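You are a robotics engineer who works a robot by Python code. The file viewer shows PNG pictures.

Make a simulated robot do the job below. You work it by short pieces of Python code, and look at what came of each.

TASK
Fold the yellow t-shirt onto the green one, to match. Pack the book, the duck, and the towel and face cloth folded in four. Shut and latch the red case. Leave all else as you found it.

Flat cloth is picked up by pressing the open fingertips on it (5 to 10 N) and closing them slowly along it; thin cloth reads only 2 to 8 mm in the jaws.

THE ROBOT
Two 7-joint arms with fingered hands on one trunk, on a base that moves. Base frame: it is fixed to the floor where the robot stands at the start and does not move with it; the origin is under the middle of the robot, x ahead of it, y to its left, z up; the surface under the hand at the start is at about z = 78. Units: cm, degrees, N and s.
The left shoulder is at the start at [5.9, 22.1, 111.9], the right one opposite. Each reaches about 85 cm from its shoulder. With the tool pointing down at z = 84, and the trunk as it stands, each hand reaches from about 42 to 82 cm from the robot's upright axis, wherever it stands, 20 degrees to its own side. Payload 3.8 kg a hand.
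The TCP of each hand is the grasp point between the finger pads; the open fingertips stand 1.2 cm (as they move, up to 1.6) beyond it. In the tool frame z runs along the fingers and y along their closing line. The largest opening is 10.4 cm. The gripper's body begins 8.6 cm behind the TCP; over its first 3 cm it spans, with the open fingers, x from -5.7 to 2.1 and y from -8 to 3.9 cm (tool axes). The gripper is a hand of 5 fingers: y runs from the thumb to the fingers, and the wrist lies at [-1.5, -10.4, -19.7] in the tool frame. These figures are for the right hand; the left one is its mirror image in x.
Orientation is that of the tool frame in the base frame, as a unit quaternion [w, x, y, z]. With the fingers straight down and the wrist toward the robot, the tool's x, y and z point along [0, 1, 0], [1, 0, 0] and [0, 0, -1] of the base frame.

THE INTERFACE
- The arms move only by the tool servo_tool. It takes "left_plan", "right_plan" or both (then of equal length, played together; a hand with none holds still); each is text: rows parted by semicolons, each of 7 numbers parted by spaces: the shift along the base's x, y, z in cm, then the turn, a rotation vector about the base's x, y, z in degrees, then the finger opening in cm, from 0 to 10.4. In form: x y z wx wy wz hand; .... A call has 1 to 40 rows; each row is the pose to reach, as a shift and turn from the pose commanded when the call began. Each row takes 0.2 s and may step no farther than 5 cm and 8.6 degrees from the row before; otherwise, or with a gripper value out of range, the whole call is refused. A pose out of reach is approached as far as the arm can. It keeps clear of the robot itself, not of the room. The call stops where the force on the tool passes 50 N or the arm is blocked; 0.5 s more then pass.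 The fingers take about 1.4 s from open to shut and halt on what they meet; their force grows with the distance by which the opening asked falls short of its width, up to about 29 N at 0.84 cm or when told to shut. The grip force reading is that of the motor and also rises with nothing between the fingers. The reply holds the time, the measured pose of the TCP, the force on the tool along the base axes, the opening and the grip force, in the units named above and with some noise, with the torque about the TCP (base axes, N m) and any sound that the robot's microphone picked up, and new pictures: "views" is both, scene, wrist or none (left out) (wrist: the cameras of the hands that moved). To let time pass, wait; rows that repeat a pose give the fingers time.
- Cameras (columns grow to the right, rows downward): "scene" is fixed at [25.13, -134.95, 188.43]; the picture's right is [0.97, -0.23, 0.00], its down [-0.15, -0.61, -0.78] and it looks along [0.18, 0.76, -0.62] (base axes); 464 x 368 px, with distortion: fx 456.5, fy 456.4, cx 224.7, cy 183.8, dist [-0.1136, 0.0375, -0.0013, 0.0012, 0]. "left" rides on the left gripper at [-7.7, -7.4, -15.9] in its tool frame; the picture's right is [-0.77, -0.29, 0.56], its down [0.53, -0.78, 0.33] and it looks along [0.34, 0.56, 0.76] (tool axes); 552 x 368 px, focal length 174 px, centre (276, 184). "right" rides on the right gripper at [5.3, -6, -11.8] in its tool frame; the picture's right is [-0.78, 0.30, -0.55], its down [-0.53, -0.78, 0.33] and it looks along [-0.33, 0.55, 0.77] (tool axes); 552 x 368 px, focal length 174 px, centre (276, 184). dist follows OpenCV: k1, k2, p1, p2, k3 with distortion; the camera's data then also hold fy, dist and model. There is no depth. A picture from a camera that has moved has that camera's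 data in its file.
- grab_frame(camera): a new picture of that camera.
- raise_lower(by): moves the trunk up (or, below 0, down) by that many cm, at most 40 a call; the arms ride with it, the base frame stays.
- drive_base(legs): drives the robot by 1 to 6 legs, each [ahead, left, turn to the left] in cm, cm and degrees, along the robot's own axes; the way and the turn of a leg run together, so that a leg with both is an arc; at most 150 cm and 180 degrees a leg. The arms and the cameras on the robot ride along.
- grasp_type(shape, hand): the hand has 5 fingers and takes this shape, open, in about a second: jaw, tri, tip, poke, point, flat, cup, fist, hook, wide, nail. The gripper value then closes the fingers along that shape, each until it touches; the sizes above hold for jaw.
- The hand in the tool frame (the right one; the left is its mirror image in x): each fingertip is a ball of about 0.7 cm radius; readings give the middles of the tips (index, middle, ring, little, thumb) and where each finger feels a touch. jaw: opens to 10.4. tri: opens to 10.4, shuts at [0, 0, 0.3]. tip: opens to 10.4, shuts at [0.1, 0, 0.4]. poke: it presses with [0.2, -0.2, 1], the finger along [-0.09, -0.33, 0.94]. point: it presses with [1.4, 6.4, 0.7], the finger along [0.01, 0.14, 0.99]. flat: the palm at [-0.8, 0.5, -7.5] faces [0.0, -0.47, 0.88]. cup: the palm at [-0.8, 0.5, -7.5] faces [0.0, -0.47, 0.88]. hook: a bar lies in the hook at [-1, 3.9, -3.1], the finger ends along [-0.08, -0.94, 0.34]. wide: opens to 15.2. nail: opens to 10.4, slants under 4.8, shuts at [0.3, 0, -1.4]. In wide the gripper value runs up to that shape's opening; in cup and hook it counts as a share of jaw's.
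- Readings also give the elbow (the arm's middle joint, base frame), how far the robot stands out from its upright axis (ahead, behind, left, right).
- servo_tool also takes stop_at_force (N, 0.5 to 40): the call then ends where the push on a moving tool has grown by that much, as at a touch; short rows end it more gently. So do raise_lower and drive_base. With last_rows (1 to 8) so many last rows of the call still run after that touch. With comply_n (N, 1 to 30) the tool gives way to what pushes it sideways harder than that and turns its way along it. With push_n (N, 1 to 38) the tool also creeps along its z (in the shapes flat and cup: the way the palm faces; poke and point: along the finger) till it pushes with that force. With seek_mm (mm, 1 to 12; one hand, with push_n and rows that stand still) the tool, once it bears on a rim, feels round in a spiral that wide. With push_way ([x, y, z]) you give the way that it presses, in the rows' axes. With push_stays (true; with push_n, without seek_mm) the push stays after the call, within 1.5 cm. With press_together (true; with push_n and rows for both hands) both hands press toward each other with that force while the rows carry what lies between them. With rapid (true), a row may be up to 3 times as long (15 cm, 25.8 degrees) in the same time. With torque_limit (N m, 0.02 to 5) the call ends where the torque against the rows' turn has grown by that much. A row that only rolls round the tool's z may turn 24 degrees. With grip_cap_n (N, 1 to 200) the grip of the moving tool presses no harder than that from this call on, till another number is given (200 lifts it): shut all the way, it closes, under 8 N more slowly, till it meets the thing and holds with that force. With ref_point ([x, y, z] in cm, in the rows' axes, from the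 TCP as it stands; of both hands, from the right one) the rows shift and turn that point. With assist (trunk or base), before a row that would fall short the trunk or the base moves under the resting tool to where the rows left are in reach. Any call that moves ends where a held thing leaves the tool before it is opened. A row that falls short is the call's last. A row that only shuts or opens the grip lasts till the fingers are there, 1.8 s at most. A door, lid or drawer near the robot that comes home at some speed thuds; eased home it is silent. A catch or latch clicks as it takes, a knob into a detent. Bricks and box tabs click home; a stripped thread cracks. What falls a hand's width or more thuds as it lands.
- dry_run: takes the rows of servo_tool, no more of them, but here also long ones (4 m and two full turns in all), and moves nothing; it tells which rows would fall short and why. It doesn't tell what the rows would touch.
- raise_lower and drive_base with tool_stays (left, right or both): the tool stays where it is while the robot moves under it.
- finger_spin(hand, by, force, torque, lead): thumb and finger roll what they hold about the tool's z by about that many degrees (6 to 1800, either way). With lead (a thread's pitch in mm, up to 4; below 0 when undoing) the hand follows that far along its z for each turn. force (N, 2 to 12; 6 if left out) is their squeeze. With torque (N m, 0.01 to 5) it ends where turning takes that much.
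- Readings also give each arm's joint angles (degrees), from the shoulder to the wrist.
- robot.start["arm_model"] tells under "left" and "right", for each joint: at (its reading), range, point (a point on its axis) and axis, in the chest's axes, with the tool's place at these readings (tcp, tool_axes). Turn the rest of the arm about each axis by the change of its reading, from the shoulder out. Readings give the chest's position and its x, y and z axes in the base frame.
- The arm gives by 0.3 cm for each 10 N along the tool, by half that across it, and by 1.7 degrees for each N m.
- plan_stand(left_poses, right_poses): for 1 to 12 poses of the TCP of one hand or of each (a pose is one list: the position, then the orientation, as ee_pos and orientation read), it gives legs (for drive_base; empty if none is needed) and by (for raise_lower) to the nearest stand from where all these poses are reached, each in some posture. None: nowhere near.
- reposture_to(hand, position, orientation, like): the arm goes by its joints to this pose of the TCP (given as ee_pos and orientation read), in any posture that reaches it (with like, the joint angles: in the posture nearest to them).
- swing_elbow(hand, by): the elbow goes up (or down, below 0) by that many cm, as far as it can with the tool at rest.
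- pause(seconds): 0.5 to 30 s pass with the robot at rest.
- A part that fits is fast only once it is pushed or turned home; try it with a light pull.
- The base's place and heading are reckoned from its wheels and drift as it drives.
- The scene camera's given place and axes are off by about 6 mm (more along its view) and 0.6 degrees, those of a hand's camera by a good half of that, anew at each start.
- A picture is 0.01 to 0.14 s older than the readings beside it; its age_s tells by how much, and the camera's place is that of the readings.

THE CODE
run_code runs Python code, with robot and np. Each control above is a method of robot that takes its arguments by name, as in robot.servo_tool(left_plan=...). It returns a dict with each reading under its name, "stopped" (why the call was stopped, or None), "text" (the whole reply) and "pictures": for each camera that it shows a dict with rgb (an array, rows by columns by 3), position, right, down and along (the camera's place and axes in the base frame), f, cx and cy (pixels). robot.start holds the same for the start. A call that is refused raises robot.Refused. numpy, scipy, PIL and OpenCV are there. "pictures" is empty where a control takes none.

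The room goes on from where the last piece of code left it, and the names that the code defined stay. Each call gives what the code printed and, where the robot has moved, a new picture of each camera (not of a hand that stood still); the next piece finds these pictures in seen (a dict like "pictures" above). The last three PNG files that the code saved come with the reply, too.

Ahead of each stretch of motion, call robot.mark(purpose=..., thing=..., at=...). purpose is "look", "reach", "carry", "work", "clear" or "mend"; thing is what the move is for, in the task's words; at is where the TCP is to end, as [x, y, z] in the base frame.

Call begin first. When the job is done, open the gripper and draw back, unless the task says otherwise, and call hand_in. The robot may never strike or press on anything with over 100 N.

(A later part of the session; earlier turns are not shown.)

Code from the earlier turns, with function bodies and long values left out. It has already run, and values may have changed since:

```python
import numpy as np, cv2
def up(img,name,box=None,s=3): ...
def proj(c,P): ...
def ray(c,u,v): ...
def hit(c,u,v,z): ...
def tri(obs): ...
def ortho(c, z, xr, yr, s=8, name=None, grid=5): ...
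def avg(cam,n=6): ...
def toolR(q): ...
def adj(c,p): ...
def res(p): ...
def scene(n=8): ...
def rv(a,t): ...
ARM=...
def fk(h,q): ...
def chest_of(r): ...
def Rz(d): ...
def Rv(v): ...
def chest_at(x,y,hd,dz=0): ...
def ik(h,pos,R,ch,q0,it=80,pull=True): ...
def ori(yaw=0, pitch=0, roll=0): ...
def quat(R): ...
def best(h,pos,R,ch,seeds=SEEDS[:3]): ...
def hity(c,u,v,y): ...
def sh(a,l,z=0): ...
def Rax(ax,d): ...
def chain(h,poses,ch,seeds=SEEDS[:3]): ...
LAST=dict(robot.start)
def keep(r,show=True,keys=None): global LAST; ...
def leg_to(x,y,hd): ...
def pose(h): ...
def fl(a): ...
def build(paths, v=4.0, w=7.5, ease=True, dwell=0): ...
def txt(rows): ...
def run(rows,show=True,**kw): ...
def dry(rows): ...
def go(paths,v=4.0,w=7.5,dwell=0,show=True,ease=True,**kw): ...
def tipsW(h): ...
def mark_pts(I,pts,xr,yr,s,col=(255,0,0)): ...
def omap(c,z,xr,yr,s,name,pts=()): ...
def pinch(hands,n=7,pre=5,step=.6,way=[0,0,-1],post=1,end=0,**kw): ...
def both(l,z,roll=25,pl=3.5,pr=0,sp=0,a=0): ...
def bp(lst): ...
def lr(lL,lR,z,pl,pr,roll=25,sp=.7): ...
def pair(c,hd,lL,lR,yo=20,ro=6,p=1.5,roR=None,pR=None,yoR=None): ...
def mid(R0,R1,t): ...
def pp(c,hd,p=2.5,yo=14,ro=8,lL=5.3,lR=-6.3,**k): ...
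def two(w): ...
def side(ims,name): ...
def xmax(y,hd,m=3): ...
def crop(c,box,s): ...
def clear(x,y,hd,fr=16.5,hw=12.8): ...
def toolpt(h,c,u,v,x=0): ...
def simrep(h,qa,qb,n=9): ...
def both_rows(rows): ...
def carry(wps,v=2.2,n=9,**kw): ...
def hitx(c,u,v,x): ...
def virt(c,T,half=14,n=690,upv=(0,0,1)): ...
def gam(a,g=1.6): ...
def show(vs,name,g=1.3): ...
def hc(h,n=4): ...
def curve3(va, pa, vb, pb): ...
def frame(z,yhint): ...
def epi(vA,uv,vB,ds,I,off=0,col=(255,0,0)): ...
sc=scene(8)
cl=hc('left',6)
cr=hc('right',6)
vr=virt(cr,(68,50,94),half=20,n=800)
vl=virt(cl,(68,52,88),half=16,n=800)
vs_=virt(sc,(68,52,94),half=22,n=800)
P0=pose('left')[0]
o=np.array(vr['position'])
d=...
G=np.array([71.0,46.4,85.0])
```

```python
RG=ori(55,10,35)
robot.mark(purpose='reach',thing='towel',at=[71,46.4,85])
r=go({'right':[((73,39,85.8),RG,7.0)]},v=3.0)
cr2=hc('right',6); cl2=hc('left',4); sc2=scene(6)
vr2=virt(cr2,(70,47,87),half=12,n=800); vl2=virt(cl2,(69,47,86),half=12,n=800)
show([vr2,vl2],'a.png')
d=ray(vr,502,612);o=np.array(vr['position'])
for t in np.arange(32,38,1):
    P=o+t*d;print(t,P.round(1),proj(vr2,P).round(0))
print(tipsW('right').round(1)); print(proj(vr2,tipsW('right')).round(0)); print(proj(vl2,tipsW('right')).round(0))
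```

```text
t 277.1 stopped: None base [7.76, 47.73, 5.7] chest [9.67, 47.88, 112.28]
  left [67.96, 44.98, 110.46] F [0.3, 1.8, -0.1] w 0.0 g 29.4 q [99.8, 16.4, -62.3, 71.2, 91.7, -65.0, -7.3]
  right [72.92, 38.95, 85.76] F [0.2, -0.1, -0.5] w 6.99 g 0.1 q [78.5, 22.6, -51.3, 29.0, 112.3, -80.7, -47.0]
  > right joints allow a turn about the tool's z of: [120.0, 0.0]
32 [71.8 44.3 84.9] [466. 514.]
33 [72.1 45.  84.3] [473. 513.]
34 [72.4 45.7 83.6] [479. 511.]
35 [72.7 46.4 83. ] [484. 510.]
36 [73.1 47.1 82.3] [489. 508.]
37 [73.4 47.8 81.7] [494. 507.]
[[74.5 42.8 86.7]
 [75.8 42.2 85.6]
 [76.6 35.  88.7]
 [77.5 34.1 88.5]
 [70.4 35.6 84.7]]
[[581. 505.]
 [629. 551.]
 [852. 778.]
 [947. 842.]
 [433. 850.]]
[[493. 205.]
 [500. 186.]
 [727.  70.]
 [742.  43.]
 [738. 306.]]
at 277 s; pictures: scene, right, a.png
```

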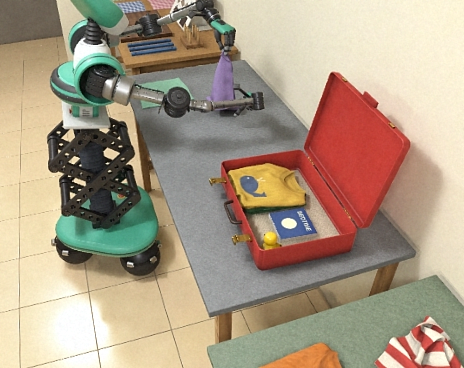

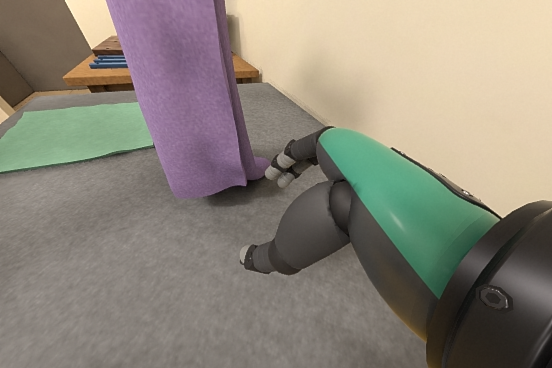

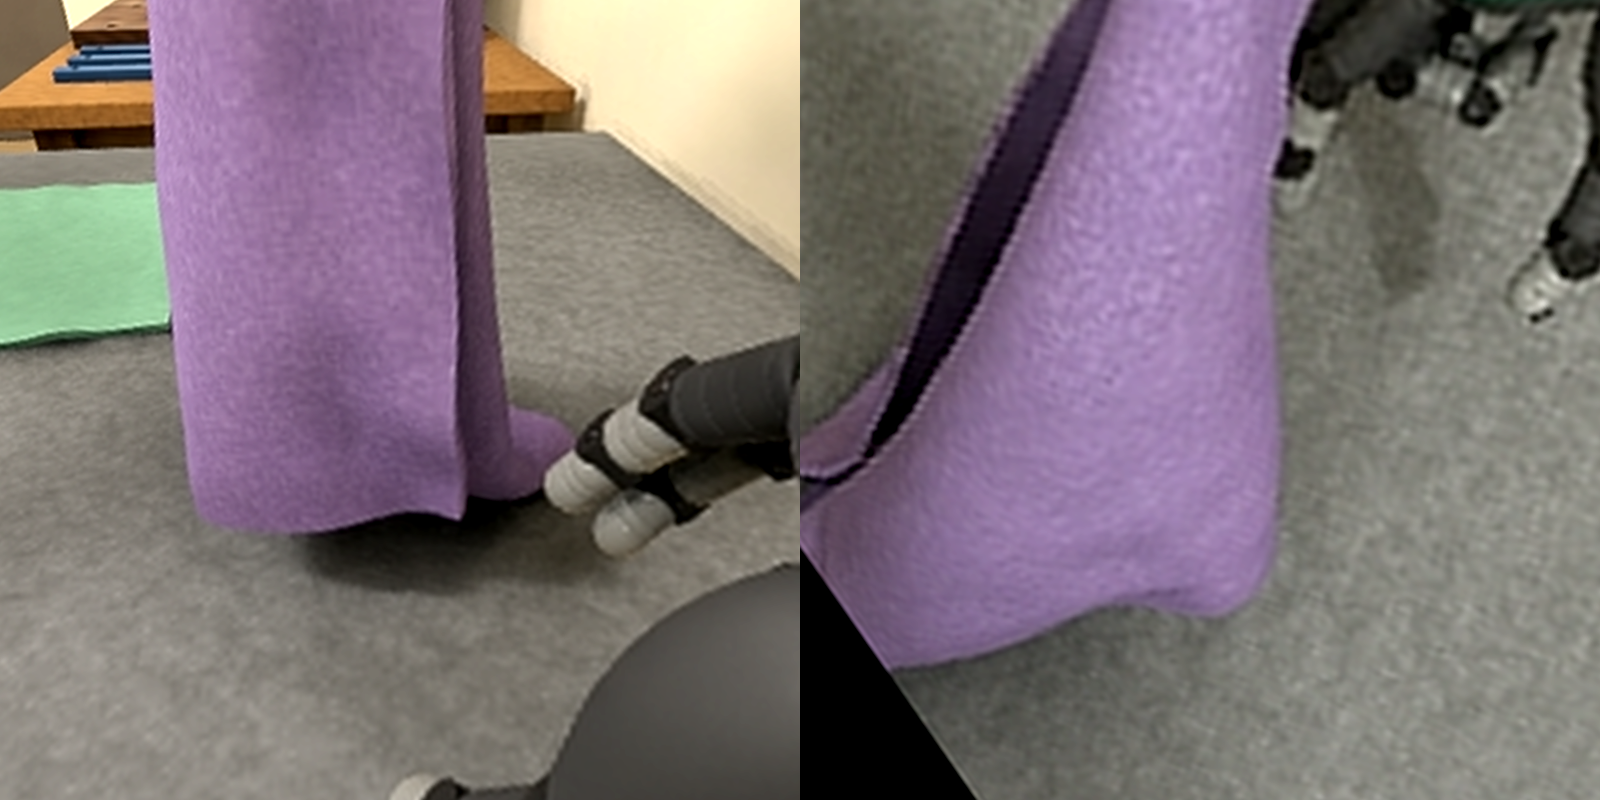

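```python
print(tri([(vr,502,612),(vr2,461,520)]))
print('bottom-left',tri([(vr2,215,523),(vl2,435,610)]), tri([(vr2,240,528),(vl2,455,595)]))
d=ray(vr2,461,520);o=np.array(vr2['position']);print(o)
cr3=hc('right',6); sc3=scene(8); cl3=hc('left',6)
vr3=virt(cr3,(70,47,87),half=12,n=800); vs3=virt(sc3,(70,47,90),half=20,n=800)
for t in np.arange(20,30,1):
    P=o+t*d;print(t,P.round(1),round(np.linalg.norm(P-P0),1),proj(vl2,P).round(0),proj(vs3,P).round(0))
show([vr3,vs3],'a.png')
```

```text
(array([71.59491379, 43.64360053, 85.41232119]), [0.06014404566053552, 0.060144045660552106])
bottom-left (array([63.58687526, 47.1030643 , 81.74016968]), [0.061116335068955266, 0.06111633506896505]) (array([64.22091228, 46.53880422, 81.84451433]), [0.41340274697737084, 0.41340274697737395])
[69.6480839  29.86971384 99.58902201]
20 [71.6 43.7 85.3] 25.5 [485. 313.] [447. 510.]
21 [71.7 44.4 84.6] 26.2 [462. 324.] [446. 516.]
22 [71.8 45.1 83.8] 26.9 [439. 335.] [444. 521.]
23 [71.9 45.8 83.1] 27.7 [418. 346.] [443. 527.]
24 [72.  46.5 82.4] 28.4 [396. 357.] [441. 533.]
25 [72.1 47.2 81.7] 29.2 [376. 367.] [440. 538.]
26 [72.2 47.8 81. ] 29.9 [356. 377.] [438. 544.]
27 [72.3 48.5 80.3] 30.7 [336. 387.] [437. 549.]
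28 [72.4 49.2 79.5] 31.5 [317. 396.] [435. 554.]
29 [72.5 49.9 78.8] 32.4 [299. 405.] [434. 560.]
at 277 s; pictures: a.png
```

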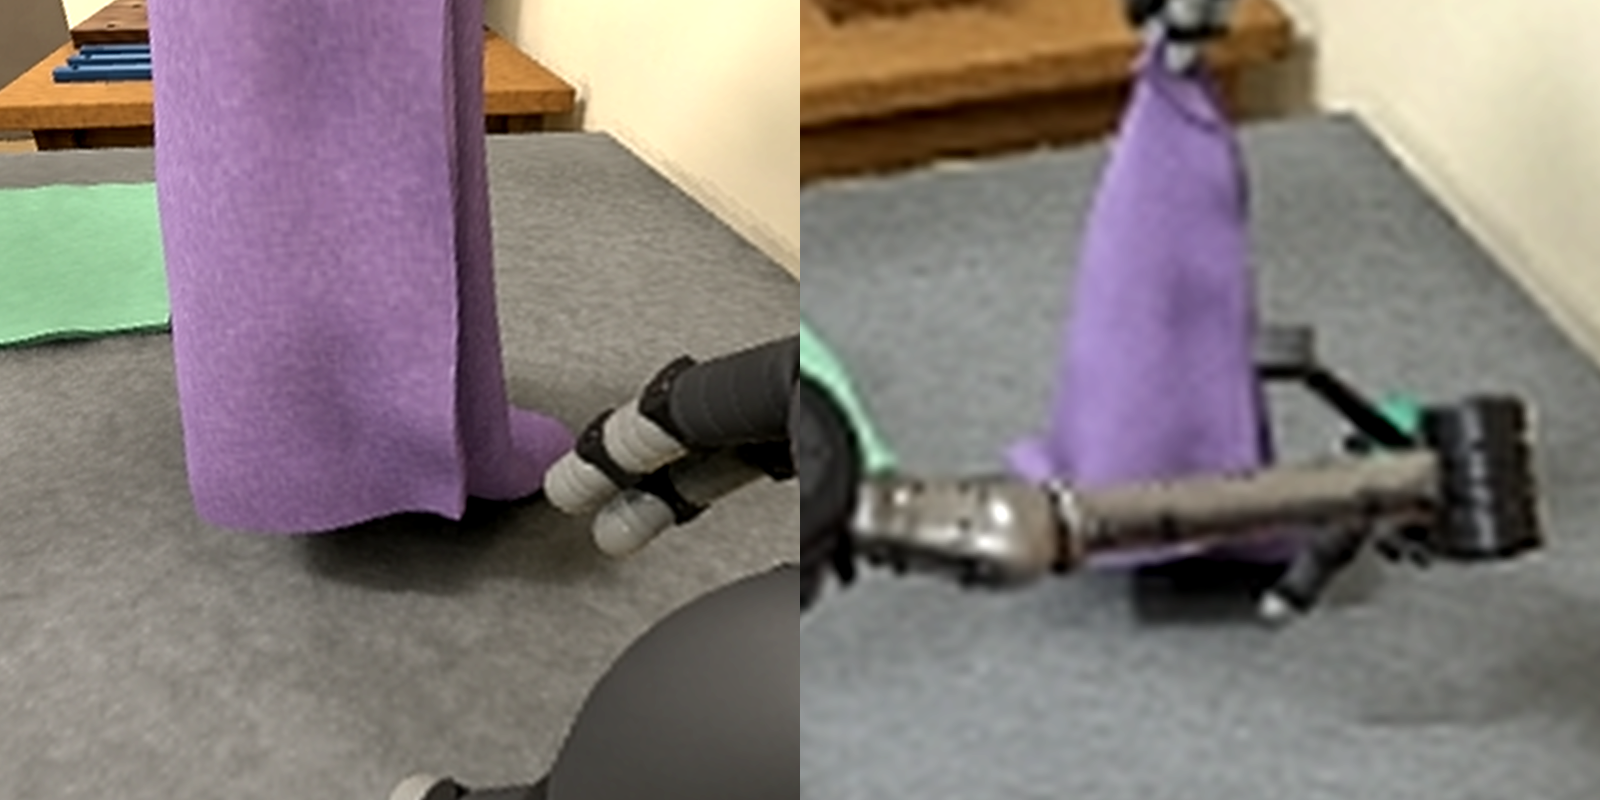

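```python
r=go({'right':[((72.4,43.6,85.8),RG,7.0),((70.2,45.7,85.8),RG,4.5)]},v=2.0)
cr4=hc('right',6); cl4=hc('left',4)
vr4=virt(cr4,(70,46,86),half=9,n=800); vl4=virt(cl4,(69,47,86),half=12,n=800)
show([vr4,vl4],'a.png')
print(tipsW('right').round(1)); print(proj(vr4,tipsW('right')).round(0),proj(vr4,pose('right')[0]))
```

```text
t 279.6 stopped: None base [7.76, 47.73, 5.7] chest [9.65, 47.92, 112.35]
  left [67.98, 45.03, 110.45] F [0.5, 1.5, 0.1] w 0.0 g 29.0 q [99.7, 16.4, -62.3, 71.2, 91.6, -64.9, -7.4]
  right [70.27, 45.64, 85.81] F [0.4, 0.0, -0.4] w 4.39 g 0.0 q [72.6, 26.2, -54.2, 49.8, 112.0, -70.4, -34.8]
  > right joints allow a turn about the tool's z of: [90.0, -20.0]
[[71.1 48.5 86.6]
 [72.4 47.8 85.5]
 [73.9 41.6 88.8]
 [74.9 40.8 88.6]
 [68.5 43.3 85.1]]
[[414. 296.]
 [471. 333.]
 [690. 444.]
 [764. 474.]
 [370. 541.]] [416.25562148 414.39498478]
at 280 s; pictures: scene, right, a.png
```

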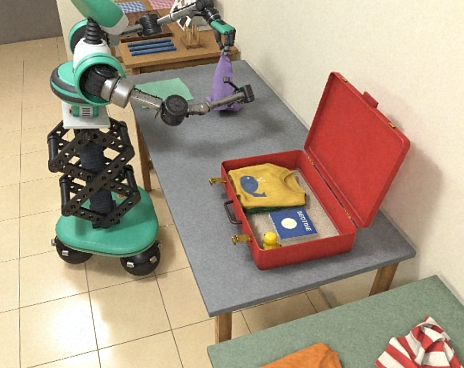

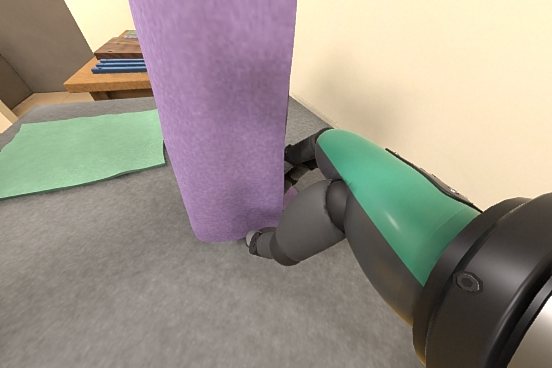

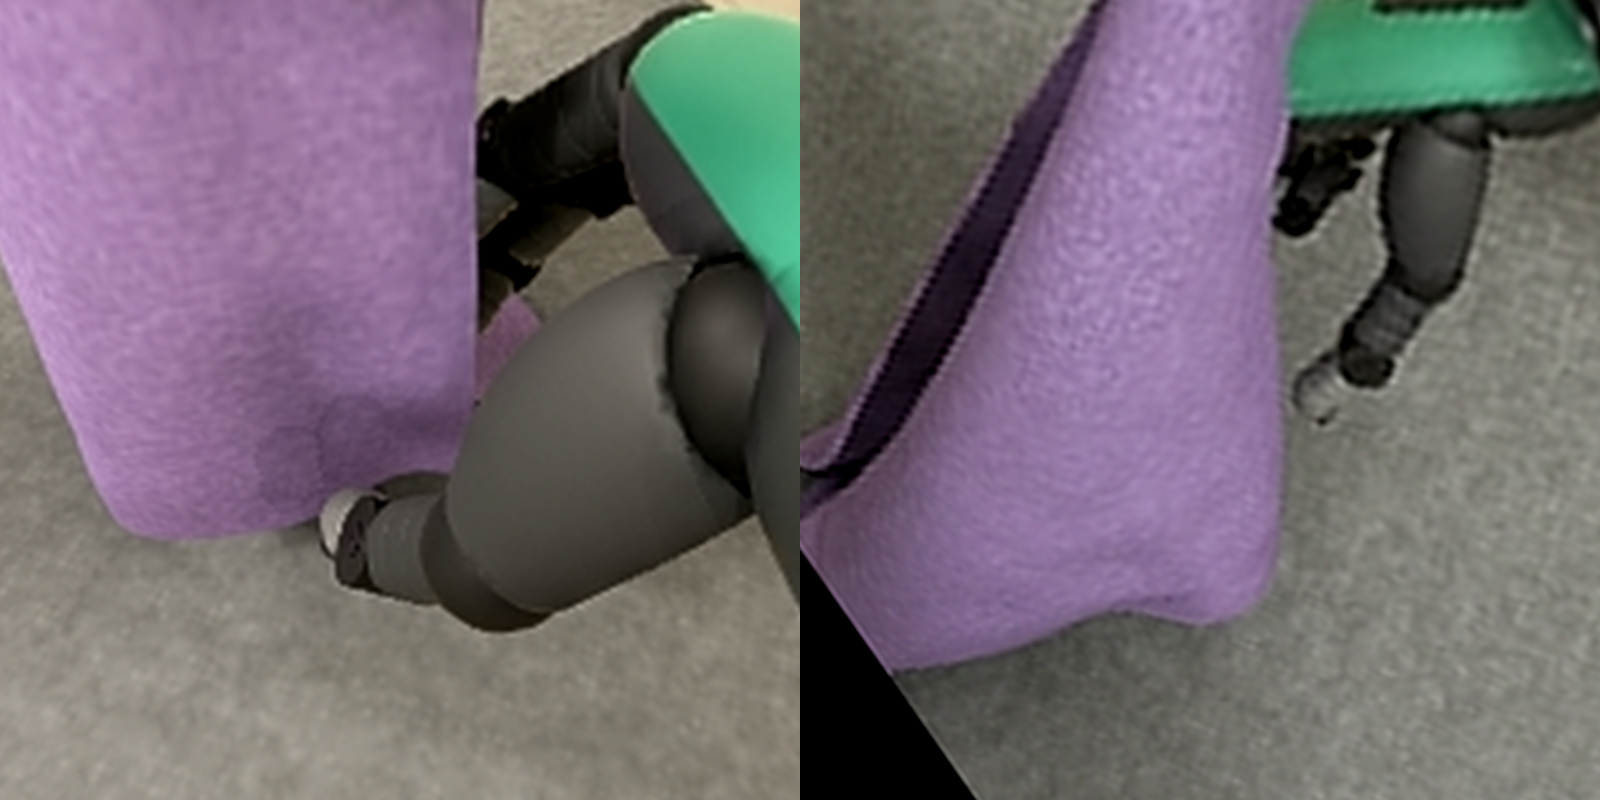

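```python
rows={'right':np.array([[-0.15,0,0.05,0,0,0,3.3],[-0.3,0,0.1,0,0,0,2.1],[-0.3,0,0.1,0,0,0,1.0],[-0.3,0,0.1,0,0,0,0]])}
r=run(rows)
cr4=hc('right',6); cl4=hc('left',4)
vr4=virt(cr4,(70,46,86),half=9,n=800); vl4=virt(cl4,(69,47,86),half=12,n=800)
show([vr4,vl4],'a.png')
print(r['text'])
print(ARM['left']['rg'].T, ARM['right']['rg'].T)
```

```text
t 282.0 stopped: None base [7.76, 47.73, 5.7] chest [9.65, 47.92, 112.35]
  left [67.98, 45.02, 110.45] F [0.5, 1.7, 0.0] w 0.0 g 29.3 q [99.7, 16.4, -62.3, 71.2, 91.6, -64.9, -7.4]
  right [70.02, 45.63, 85.91] F [0.0, 0.3, -0.2] w 0.64 g 29.2 q [72.1, 26.9, -54.1, 51.5, 111.9, -70.0, -34.0]
  > left_mean force: [0.52, 1.65, 0.02]
  > right_mean force: [0.17, 0.06, -0.24]
  > right joints allow a turn about the tool's z of: [90.0, -20.0]
time_s: 282.0
left_ee_pos: [67.98, 45.02, 110.45]
left_orientation: [0.136, 0.947, 0.291, -0.001]
left_force: [0.5, 1.7, 0.0]
left_mean force: [0.52, 1.65, 0.02]
left_torque: [-0.15, 0.07, -0.14]
left_width: 0.0
left_grasp_force: 29.3
left_shape: tri
left_fingertips: [[-0.9, 0.86, 0.54], [0.94, -0.45, 0.03], [2.57, -0.52, -6.49], [3.67, -0.66, -7.06], [-0.38, -0.49, 0.25]]
left_joint angles: [99.7, 16.4, -62.3, 71.2, 91.6, -64.9, -7.4]
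left_elbow: [39.4, 78.87, 112.9]
right_ee_pos: [70.02, 45.63, 85.91]
right_orientation: [-0.259, 0.26, 0.915, 0.17]
right_force: [0.0, 0.3, -0.2]
right_mean force: [0.17, 0.06, -0.24]
right_torque: [0.02, 0.03, 0.04]
right_width: 0.64
right_grasp_force: 29.2
right_shape: tri
right_fingertips: [[0.79, 0.78, 0.25], [-0.79, 0.57, 0.12], [-2.52, -0.68, -6.25], [-3.66, -0.67, -6.75], [0.18, -0.27, -0.04]]
right_joint angles: [72.1, 26.9, -54.1, 51.5, 111.9, -70.0, -34.0]
right_elbow: [41.49, 17.7, 100.51]
right joints allow a turn about the tool's z of: [90.0, -20.0]
trunk travel left (down, up): [-19.7, 25.9]
robot x, y, heading: [7.76, 47.73, 5.7]
stands out: [71.0, 39.0, 36.0, 41.0]
chest position: [9.65, 47.92, 112.35]
chest axes: [[0.9796, 0.0982, -0.1756], [-0.0997, 0.995, 0.0], [0.1747, 0.0175, 0.9845]]
[[ -66.  -23. -147.    2. -164. -115. -172.]
 [ 170.  147.  147.  144.  164.  115.  172.]] [[ -66.  -23. -147.    2. -164. -115. -172.]
 [ 170.  147.  147.  144.  164.  115.  172.]]
at 283 s; pictures: scene, right, a.png
```

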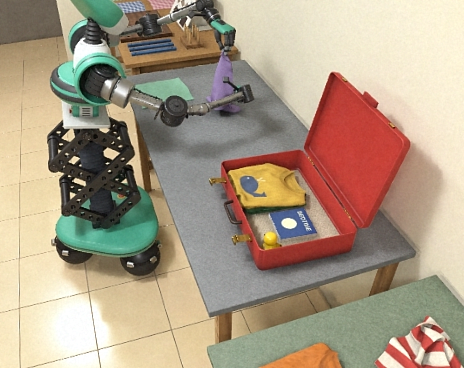

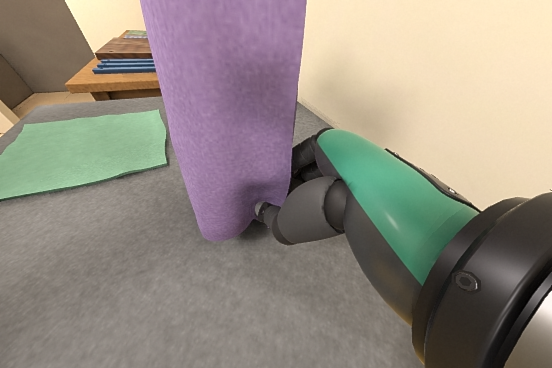

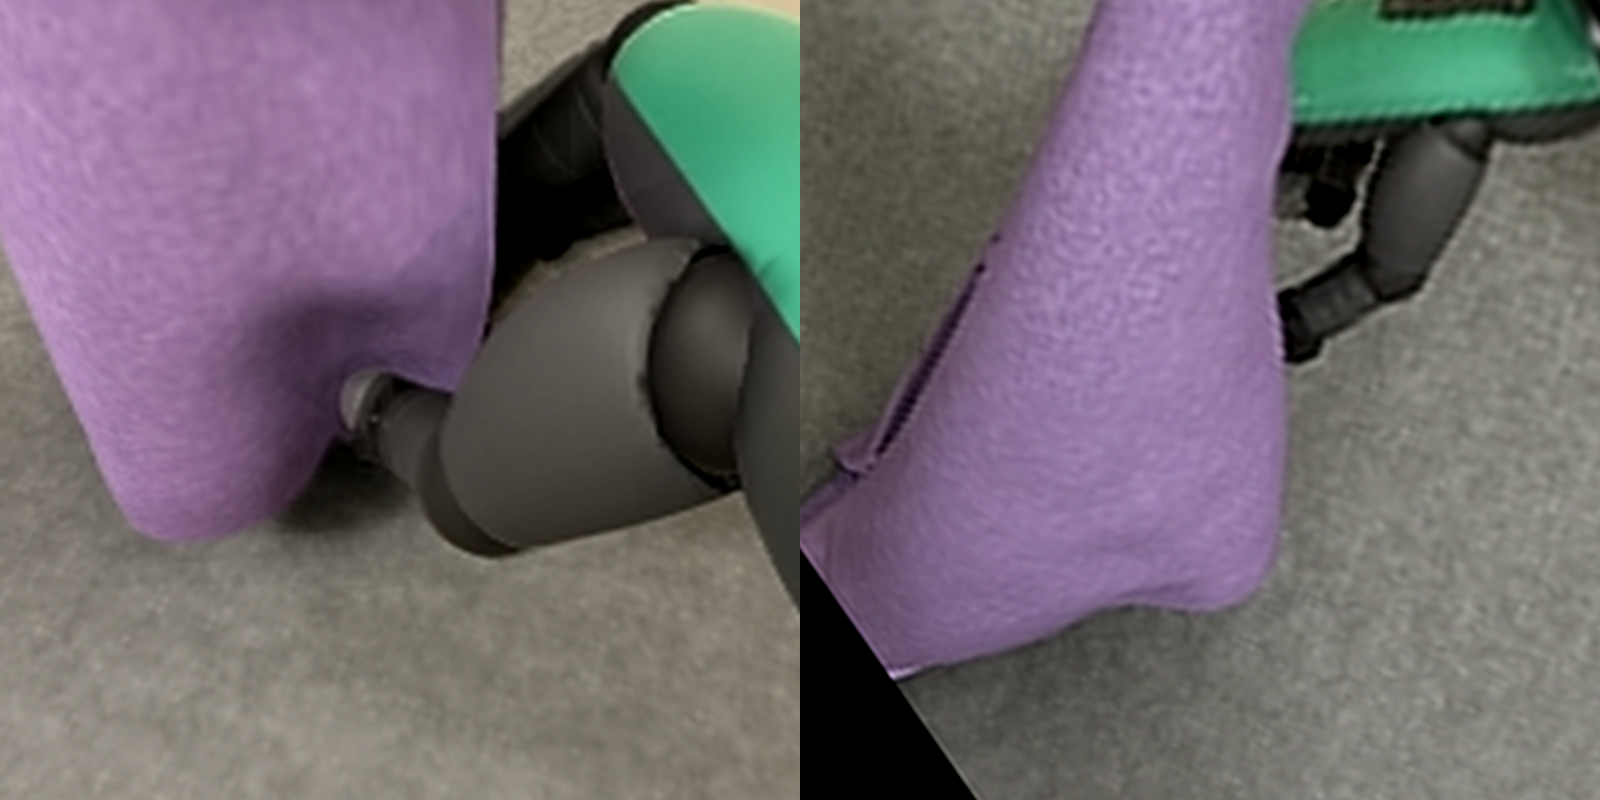

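```python
hd1=-38;A1=Rz(hd1)@np.array([1.,0,0]);V1=Rz(hd1)@np.array([0,1.,0]);F1=np.array([55.,40,0])
def ed(s,z,p,sep=25.3,yl=-48,yr=-26,rl=-3,rr=3,F=None):
    c=(F1 if F is None else F)+s*A1+[0,0,z]
    return (c+sep/2*V1,ori(yl,p,rl),0),(c-sep/2*V1,ori(yr,p,rr),0)
L0=pose('left')[0];Lt=ed(-3,120.5,35)[0][0]
def sph(L,d,r): d=np.array(d,float);return L+r*d/np.linalg.norm(d)
La=L0+(Lt-L0)*.25;Lb=L0+(Lt-L0)*.6
spread=[((La,ori(-53,20,-5),0),(sph(La,(0.03,-.5,-.85),23.5),ori(38,15,27),0)),
        ((Lb,ori(-51,27,-4),0),(sph(Lb,(-.25,-.83,-.5),23.5),ori(8,24,15),0)),
        ed(-3,120.5,35)]
lay=[ed(3,116,35),ed(14,106,35),ed(26,95,35)]
back=[ed(19,95.5,33),ed(11,92,30),ed(5,86,28),ed(2,80.8,28)]
ch=chest_of(LAST)
for i,h in enumerate(('left','right')):
    q=np.array(LAST[h+'_joint angles'])
    for w in spread+lay+back:
        q,e,mg,P=ik(h,w[i][0],w[i][1],ch,q,40)
        print(h,w[i][0].round(1),q.round(0),round(e,2),round(mg),'elbow',P[3].round(0))
rows=build(two(spread+lay+back),v=4.8,w=8.2,ease=False);print(len(rows['left']))
_=dry(rows)
```

```text
left [ 66.1  46.7 113. ] [ 97.  23. -58.  82.  89. -63.  -2.] 0.0 46 elbow [ 38.  82. 112.]
left [ 63.4  49.1 116.5] [ 94.  30. -53.  94.  86. -60.   5.] 0.0 50 elbow [ 36.  86. 111.]
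left [ 60.4  51.8 120.5] [ 92.  39. -47. 106.  83. -57.  12.] 0.0 38 elbow [ 34.  89. 110.]
left [ 65.2  48.1 116. ] [ 89.  31. -52.  98.  77. -51.   9.] 0.0 46 elbow [ 36.  86. 108.]
left [ 73.8  41.3 106. ] [ 85.  15. -59.  75.  74. -39.  -4.] 0.0 38 elbow [ 39.  78. 105.]
left [83.3 34.  95. ] [ 89. -22. -43.   7. 100. -32. -66.] 3.15 1 elbow [ 39.  60. 109.]
left [77.8 38.3 95.5] [ 169.  -22.  -16.    3.  117. -114. -171.] 99.31 1 elbow [ 19.  59. 138.]
left [71.5 43.2 92. ] [ 169.  -22.  -20.    3.  111. -114. -171.] 96.37 1 elbow [ 20.  59. 138.]
left [66.7 46.9 86. ] [ 169.  -22.  -22.    3.  108. -114. -171.] 98.0 1 elbow [ 20.  59. 138.]
left [64.4 48.7 80.8] [ 169.  -22.  -23.    3.  106. -114. -171.] 100.25 1 elbow [ 20.  59. 138.]
right [66.8 34.8 92.7] [ 54.  56. -38.  93. 102. -55. -11.] 0.0 51 elbow [ 32.   5. 101.]
right [ 57.6  29.6 104.7] [ 51.  99. -30. 140.  62. -40.  64.] 0.0 4 elbow [ 18.  -3. 116.]
right [ 44.8  31.9 120.5] [ 165.   54.  -95.  143.   81. -114.  104.] 1.12 1 elbow [ 27.   5. 129.]
right [ 49.6  28.2 116. ] [ 142.   67.  -89.  143.   60. -114.   95.] 3.87 1 elbow [ 29.   2. 121.]
right [ 58.2  21.4 106. ] [103.  83. -82. 143.  27. -94.  88.] 2.34 1 elbow [ 25.  -2. 112.]
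right [67.7 14.  95. ] [ 78.  83. -79. 125.   8. -70.  94.] 0.0 19 elbow [ 25.  -2. 110.]
right [62.2 18.3 95.5] [ 70.  84. -71. 137.  10. -81.  95.] 0.0 7 elbow [ 24.  -2. 110.]
right [55.9 23.3 92. ] [ 59.  80. -69. 143.   4. -94.  99.] 3.21 1 elbow [ 25.  -1. 107.]
right [51.2 27.  86. ] [  36.   69.  -62.  143.  -13. -102.   99.] 4.06 1 elbow [ 25.   1. 101.]
right [48.8 28.8 80.8] [  5.  53. -45. 143. -35. -95.  89.] 0.16 1 elbow [18.  4. 92.]
35
dry 35 rows: left hand would fall short: row 26, 27 (row 26: the arm is stretched; short by 1.5 cm and 0.0 degrees; another posture of the arm reaches the last pose; with assist the robot looks for a place from which the rows are in reach)
right hand would fall short: row 11, 12, 13, 14, 15, 16, 17, 18, 19, 20, 21, 22, 23, 31, 32, 33, 34, 35 (row 11: joint 4 at its end (1 is at the shoulder); short by 2.9 cm and 5.0 degrees; another posture of the arm reaches the last pose; with assist the robot looks for a place from which the rows are in reach)
left fingertips at the last pose, as now bent (base frame): [[64.3, 47.5, 80.8], [64.9, 49.7, 80.6], [64.2, 53.2, 86.2], [64.9, 54.2, 86.6], [63.8, 48.8, 80.5]]
right fingertips at the last pose, as now bent (base frame): [[50.0, 29.3, 80.8], [48.4, 27.9, 80.7], [44.4, 27.8, 86.3], [43.7, 26.8, 86.6], [48.7, 29.1, 80.6]]
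at 284 s; pictures: scene
```

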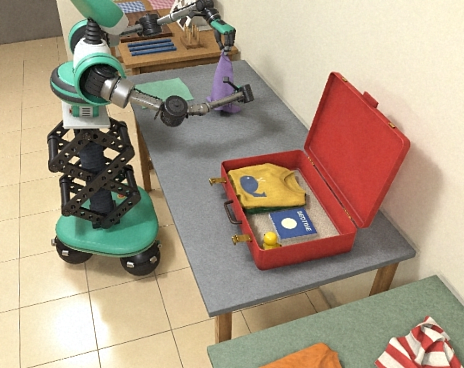

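```python
def setup(hd,F):
    global hd1,A1,V1,F1
    hd1=hd;A1=Rz(hd1)@np.array([1.,0,0]);V1=Rz(hd1)@np.array([0,1.,0]);F1=np.array([F[0],F[1],0.])
def ed(s,z,p,sep=25.3,yl=-22,yr=6,rl=-3,rr=3,pl=None):
    c=F1+s*A1+[0,0,z]
    return (c+sep/2*V1,ori(hd1+yl,p if pl is None else pl,rl),0),(c-sep/2*V1,ori(hd1+yr,p,rr),0)
def test(ws,verbose=True):
    ch=chest_of(LAST);out=[]
    for i,h in enumerate(('left','right')):
        q=np.array(LAST[h+'_joint angles'])
        for w in ws:
            q,e,mg,P=ik(h,w[i][0],w[i][1],ch,q,40)
            if verbose:print(h,w[i][0].round(1),q.round(0),round(e,2),round(mg),'elbow',P[3].round(0))
            out.append(mg if e<.3 else -e)
    return np.round(out)
setup(36,(56,32))
Lt=ed(-3,120.5,35)[0][0]
La=L0+(Lt-L0)*.3;Lb=L0+(Lt-L0)*.65
spread=[((La,ori(-35,20,-5),0),(sph(La,(0.25,-.35,-.88),23.5),ori(50,15,27),0)),
        ((Lb,ori(-12,27,-4),0),(sph(Lb,(.48,-.68,-.52),23.5),ori(46,24,15),0)),
        ed(-3,120.5,35)]
lay=[ed(3,116,35),ed(14,106,35),ed(26,95,35)]
back=[ed(19,95.5,33),ed(11,92,30),ed(5,86,28),ed(2,80.8,28)]
test(spread+lay+back)
rows=build(two(spread+lay+back),v=4.8,w=8.2,ease=False);print(len(rows['left']))
_=dry(rows)
```

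```text
left [ 61.4  43.7 113.5] [105.  26. -67. 100.  69. -64.  38.] 0.0 44 elbow [ 37.  83. 115.]
left [ 53.8  42.1 117. ] [123.  22. -77. 116.  57. -83.  81.] 0.0 28 elbow [ 36.  81. 123.]
left [ 46.1  40.5 120.5] [ 153.    3.  -86.  111.   74. -104.  110.] 0.0 11 elbow [ 29.  71. 135.]
left [ 51.  44. 116.] [ 145.    9.  -93.  117.   64. -101.  112.] 0.0 14 elbow [ 32.  74. 132.]
left [ 59.9  50.5 106. ] [121.  21. -99. 119.  36. -97. 106.] 0.0 18 elbow [ 37.  80. 121.]
left [69.6 57.5 95. ] [ 88.  31. -88. 107.   7. -82.  91.] 0.0 33 elbow [ 36.  85. 106.]
left [63.9 53.4 95.5] [ 80.  26. -81. 115.   3. -94.  86.] 0.0 21 elbow [ 36.  83. 103.]
left [57.5 48.7 92. ] [  63.   16.  -75.  118.  -11. -104.   79.] 0.0 11 elbow [34. 78. 95.]
left [52.6 45.2 86. ] [ 28.   3. -63. 116. -43. -93.  60.] 0.0 22 elbow [21. 70. 84.]
left [50.2 43.4 80.8] [ 12.  -1. -61. 112. -56. -82.  62.] 0.0 22 elbow [14. 67. 83.]
right [67.4 35.3 92.4] [ 59.  47. -36.  80. 106. -69. -26.] 0.0 46 elbow [35.  8. 99.]
right [ 65.3  25.8 104.5] [ 49.  61. -13.  96. 106. -69. -22.] 0.0 46 elbow [ 30.   2. 102.]
right [ 61.   20.  120.5] [ 48.  70.   8. 104. 106. -70. -13.] 0.0 40 elbow [ 27.  -0. 106.]
right [ 65.9  23.5 116. ] [ 53.  63.  -3. 102.  97. -65. -14.] 0.0 42 elbow [ 30.   2. 104.]
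right [ 74.8  30.  106. ] [ 56.  48. -18.  91.  85. -55. -21.] 0.0 53 elbow [ 34.   7. 100.]
right [84.5 37.  95. ] [ 63.  27. -25.  62.  81. -47. -41.] 0.0 50 elbow [40. 17. 98.]
right [78.8 32.9 95.5] [ 52.  37. -20.  80.  80. -50. -32.] 0.0 60 elbow [36. 11. 96.]
right [72.3 28.2 92. ] [ 35.  46. -11.  94.  84. -51. -32.] 0.0 50 elbow [29.  7. 94.]
right [67.5 24.7 86. ] [ 18.  47.   0.  99.  87. -50. -39.] 0.0 45 elbow [23.  6. 92.]
right [65.1 22.9 80.8] [  9.  41.   7.  98.  88. -51. -49.] 0.0 46 elbow [20.  7. 90.]
31
dry 31 rows: left hand would fall short: row 10, 11, 12, 13, 14, 15, 16, 17, 18, 19, 20, 21, 22, 23, 24, 25, 26, 27, 28, 29, 30, 31 (row 10: the arm would meet the robot's body; short by 1.3 cm and 3.0 degrees; another posture of the arm reaches the last pose; with assist the robot looks for a place from which the rows are in reach)
left fingertips at the last pose, as now bent (base frame): [[51.3, 42.8, 80.8], [49.6, 44.3, 80.6], [46.2, 45.4, 86.2], [45.6, 46.5, 86.6], [49.9, 43.0, 80.5]]
right fingertips at the last pose, as now bent (base frame): [[65.1, 24.3, 80.8], [65.8, 22.4, 80.7], [64.4, 18.6, 86.3], [65.0, 17.5, 86.6], [64.8, 23.0, 80.6]]
at 284 s; pictures: scene
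```

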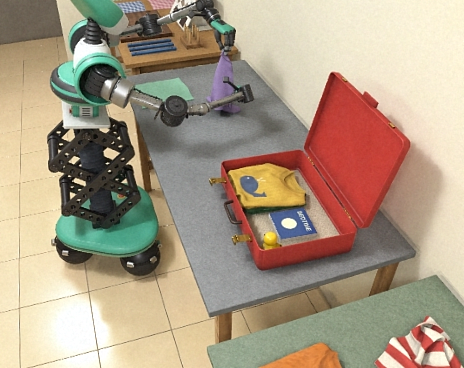

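```python
setup(31,(61,35))
Lt=ed(-3,120.5,35,yl=-30)[0][0]
La=L0+(Lt-L0)*.3;Lb=L0+(Lt-L0)*.65
spread=[((La,ori(-38,18,-5),0),(sph(La,(0.22,-.35,-.88),23.5),ori(49,15,27),0)),
        ((Lb,ori(-18,22,-4),0),(sph(Lb,(.42,-.7,-.52),23.5),ori(43,24,15),0)),
        ed(-3,120.5,32,yl=-30,pl=25)]
lay=[ed(3,116,33,yl=-28,pl=25),ed(14,106,36,yl=-26,pl=25),ed(25,96,40,yl=-24,pl=25)]
back=[ed(19,95.5,35,yl=-24,pl=25),ed(11,92,30,yl=-24,pl=25),ed(5,86,28,yl=-24,pl=25),ed(2,80.8,28,yl=-24,pl=25)]
test(spread+lay+back)
rows=build(two(spread+lay+back),v=4.8,w=8.2,ease=False);print(len(rows['left']))
_=dry(rows)
```

```text
left [ 63.2  44.8 113.5] [104.  25. -66.  94.  75. -64.  29.] 0.0 48 elbow [ 38.  83. 115.]
left [ 57.5  44.6 117. ] [117.  26. -73. 110.  62. -77.  65.] 0.0 34 elbow [ 36.  83. 120.]
left [ 51.9  44.3 120.5] [138.  19. -81. 112.  69. -92.  89.] 0.0 23 elbow [ 33.  79. 129.]
left [ 57.1  47.4 116. ] [130.  23. -85. 113.  60. -89.  88.] 0.0 26 elbow [ 35.  81. 126.]
left [ 66.5  53.1 106. ] [109.  29. -87. 108.  39. -80.  82.] 0.0 35 elbow [ 37.  85. 116.]
left [75.9 58.7 96. ] [ 90.  28. -81.  90.  24. -66.  74.] 0.0 49 elbow [ 37.  84. 107.]
left [70.8 55.6 95.5] [ 85.  28. -77. 101.  19. -76.  76.] 0.0 39 elbow [ 36.  84. 105.]
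left [63.9 51.5 92. ] [ 77.  26. -78. 112.  10. -86.  81.] 0.0 29 elbow [ 36.  83. 101.]
left [58.8 48.4 86. ] [ 60.  21. -76. 115.  -7. -90.  79.] 0.0 25 elbow [33. 80. 94.]
left [56.2 46.9 80.8] [ 41.  16. -70. 112. -23. -85.  72.] 0.0 30 elbow [26. 77. 87.]
right [68.5 36.3 92.2] [ 60.  45. -37.  78. 104. -68. -25.] 0.0 47 elbow [36.  9. 99.]
right [ 67.7  27.6 104.4] [ 55.  59. -20.  94. 102. -66. -19.] 0.0 49 elbow [ 31.   3. 102.]
right [ 64.9  22.6 120.5] [ 68.  69. -15. 101.  96. -68.  -6.] 0.0 43 elbow [ 30.   1. 108.]
right [ 70.1  25.7 116. ] [ 67.  61. -20.  98.  89. -62.  -8.] 0.0 46 elbow [ 32.   3. 106.]
right [ 79.5  31.4 106. ] [ 65.  45. -27.  83.  80. -49. -18.] 0.0 61 elbow [ 37.   9. 101.]
right [88.9 37.  96. ] [ 69.  22. -25.  49.  84. -40. -49.] 0.0 45 elbow [ 42.  19. 100.]
right [83.8 33.9 95.5] [ 60.  32. -25.  69.  77. -44. -33.] 0.0 55 elbow [38. 14. 97.]
right [76.9 29.8 92. ] [ 45.  43. -20.  86.  77. -46. -26.] 0.0 58 elbow [33.  9. 95.]
right [71.8 26.7 86. ] [ 29.  48. -12.  94.  81. -43. -30.] 0.0 50 elbow [27.  6. 94.]
right [69.2 25.2 80.8] [ 18.  45.  -6.  94.  84. -41. -40.] 0.0 50 elbow [24.  7. 91.]
30
dry 30 rows: every row is in reach
left fingertips at the last pose, as now bent (base frame): [[57.2, 46.1, 80.8], [55.7, 47.9, 80.6], [52.8, 49.3, 86.4], [52.3, 50.5, 86.8], [55.9, 46.4, 80.5]]
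right fingertips at the last pose, as now bent (base frame): [[69.4, 26.5, 80.8], [69.9, 24.5, 80.7], [68.2, 20.9, 86.3], [68.7, 19.8, 86.6], [68.9, 25.3, 80.6]]
at 284 s; pictures: scene
```

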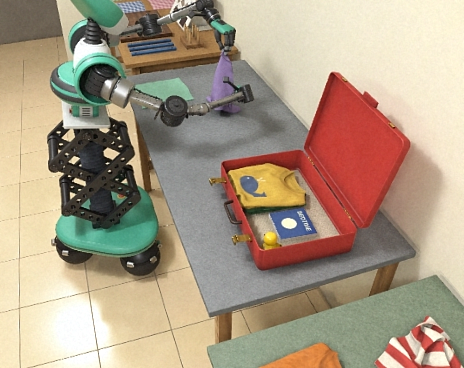

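```python
spread[-1]=ed(-3,120.5,32,yl=-30,pl=25,sep=25.0)
robot.mark(purpose='work',thing='towel',at=fl(spread[-1][1][0]))
r=go(two(spread),v=2.8,w=6)
sc=scene(8); cl=hc('left',6); cr=hc('right',6)
T=F1+[0,0,100]
show([virt(sc,T,half=32,n=700),virt(cl,T,half=30,n=700,upv=A1+[0,0,1.]),virt(cr,T,half=30,n=700,upv=A1+[0,0,1.])],'a.png')
```

```text
t 288.2 stopped: None base [7.76, 47.73, 5.7] chest [9.69, 47.9, 112.23]
  left [52.02, 43.96, 120.59] F [3.4, -6.5, -0.3] w 0.0 g 28.7 q [125.0, 15.1, -70.0, 111.3, 58.9, -102.4, 84.1]
  right [64.7, 22.99, 120.44] F [-3.6, 7.1, -1.9] w 0.0 g 29.6 q [79.9, 76.1, -31.4, 101.5, 103.6, -61.0, -5.7]
  > left joints allow a turn about the tool's z of: [210.0, -120.0]
  > right joints allow a turn about the tool's z of: [200.0, -90.0]
at 289 s; pictures: scene, right, left
```

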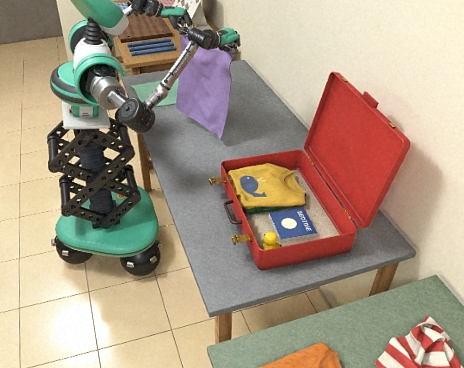

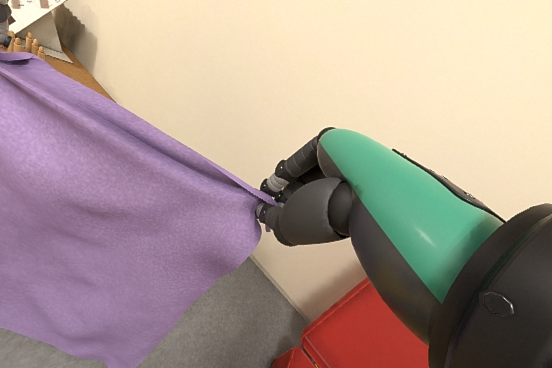

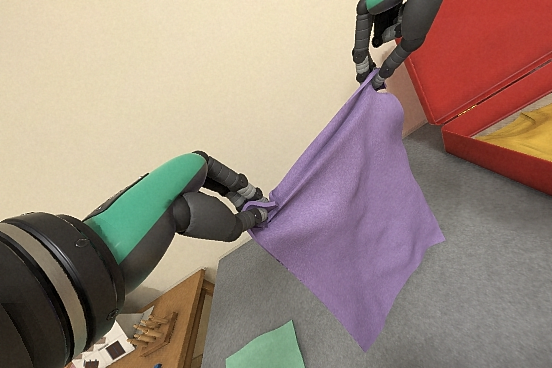

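```python
sc=scene(8); cl=hc('left',6); cr=hc('right',6)
va=virt(sc,T,half=32,n=760);vb=virt(cl,T,half=26,n=760,upv=A1+[0,0,1.])
show([va,vb],'a.png')
up(cl['rgb'],'b.png',box=(180,30,480,368),s=3)
```

```text
at 292 s; pictures: a.png, b.png
```

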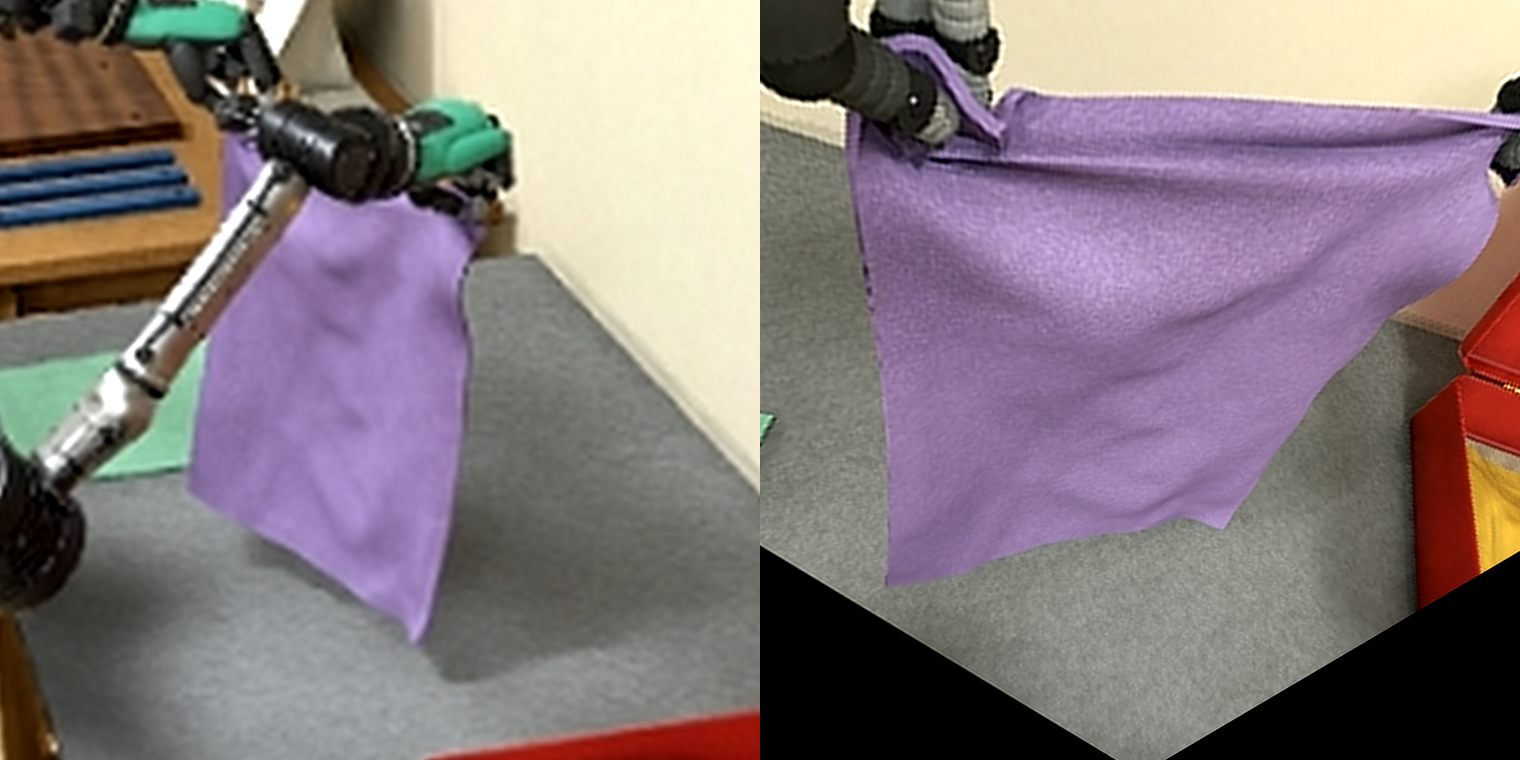

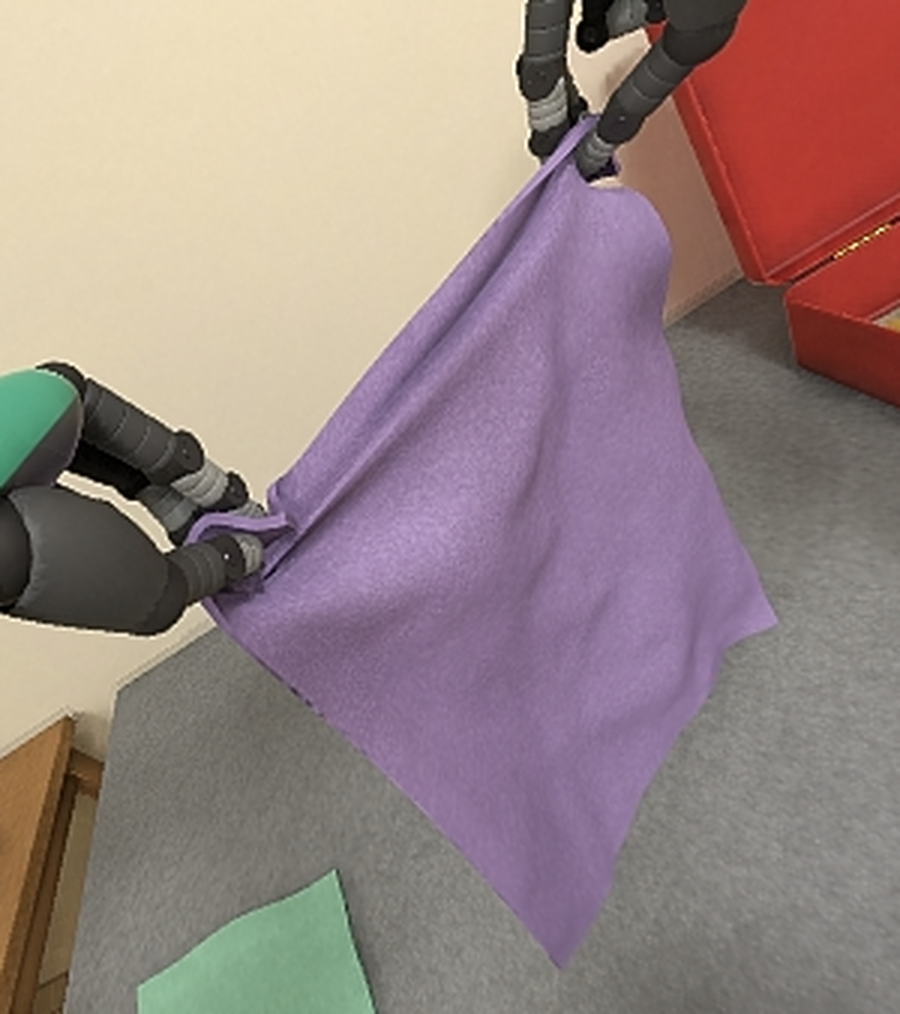

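```python
BL=tri([(va,188,488),(vb,887-760,585)]);BR=tri([(va,418,644),(vb,1224-760,528)])
print(BL,BR,np.linalg.norm(BL[0]-BR[0]))
for P in (BL[0],BR[0],pose('left')[0],pose('right')[0]): print(round((P-F1)@A1,1),round((P-F1)@V1,1),round(P[2],1))
print(LAST['left_force'],LAST['right_force'])
```

```text
(array([45.94962491, 46.69956823, 84.88539304]), [0.2246438696028087, 0.22464386960282032]) (array([61.95669084, 22.51871198, 81.71524753]), [0.40368653684880734, 0.4036865368488282]) 29.17172931848675
-6.9 17.8 84.9
-5.6 -11.2 81.7
-3.1 12.3 120.6
-3.0 -12.2 120.4
[3.4, -6.5, -0.3] [-3.6, 7.1, -1.9]
at 292 s; pictures: none, as the robot has not moved
```

```python
def ed2(s,z,p,dz=-2.6,ds=0,**k):
    a,b=ed(s,z,p,sep=23.7,**k);return (a[0]+[0,0,dz]+ds*A1,a[1],0),b
lay=[ed2(2,117,33,yl=-28,pl=25),ed2(13,106.5,35,yl=-26,pl=25),ed2(25,96.5,38,yl=-24,pl=25)]
rows=build(two(lay),v=2.4,w=6)
robot.mark(purpose='work',thing='towel',at=fl(lay[-1][1][0]))
r=run(rows)
sc=scene(8); cl=hc('left',6); cr=hc('right',6)
xr=(42,97);yr=(12,70)
side([ortho(c,78.3,xr,yr,s=10) for c in (cl,cr,sc)],'a.png')
```

```text
t 295.8 stopped: None base [7.76, 47.73, 5.7] chest [9.67, 47.92, 112.26]
  left [76.37, 58.04, 94.02] F [2.1, -4.0, 0.1] w 0.0 g 29.5 q [98.9, 27.0, -95.0, 88.2, 28.0, -60.8, 83.7]
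  right [88.65, 37.67, 96.55] F [-2.2, 4.2, -1.9] w 0.0 g 29.2 q [74.7, 28.2, -43.0, 51.0, 95.0, -34.1, -42.9]
  > left joints allow a turn about the tool's z of: [40.0, -100.0]
  > right joints allow a turn about the tool's z of: [0.0, -20.0]
at 296 s; pictures: scene, right, left, a.png
```

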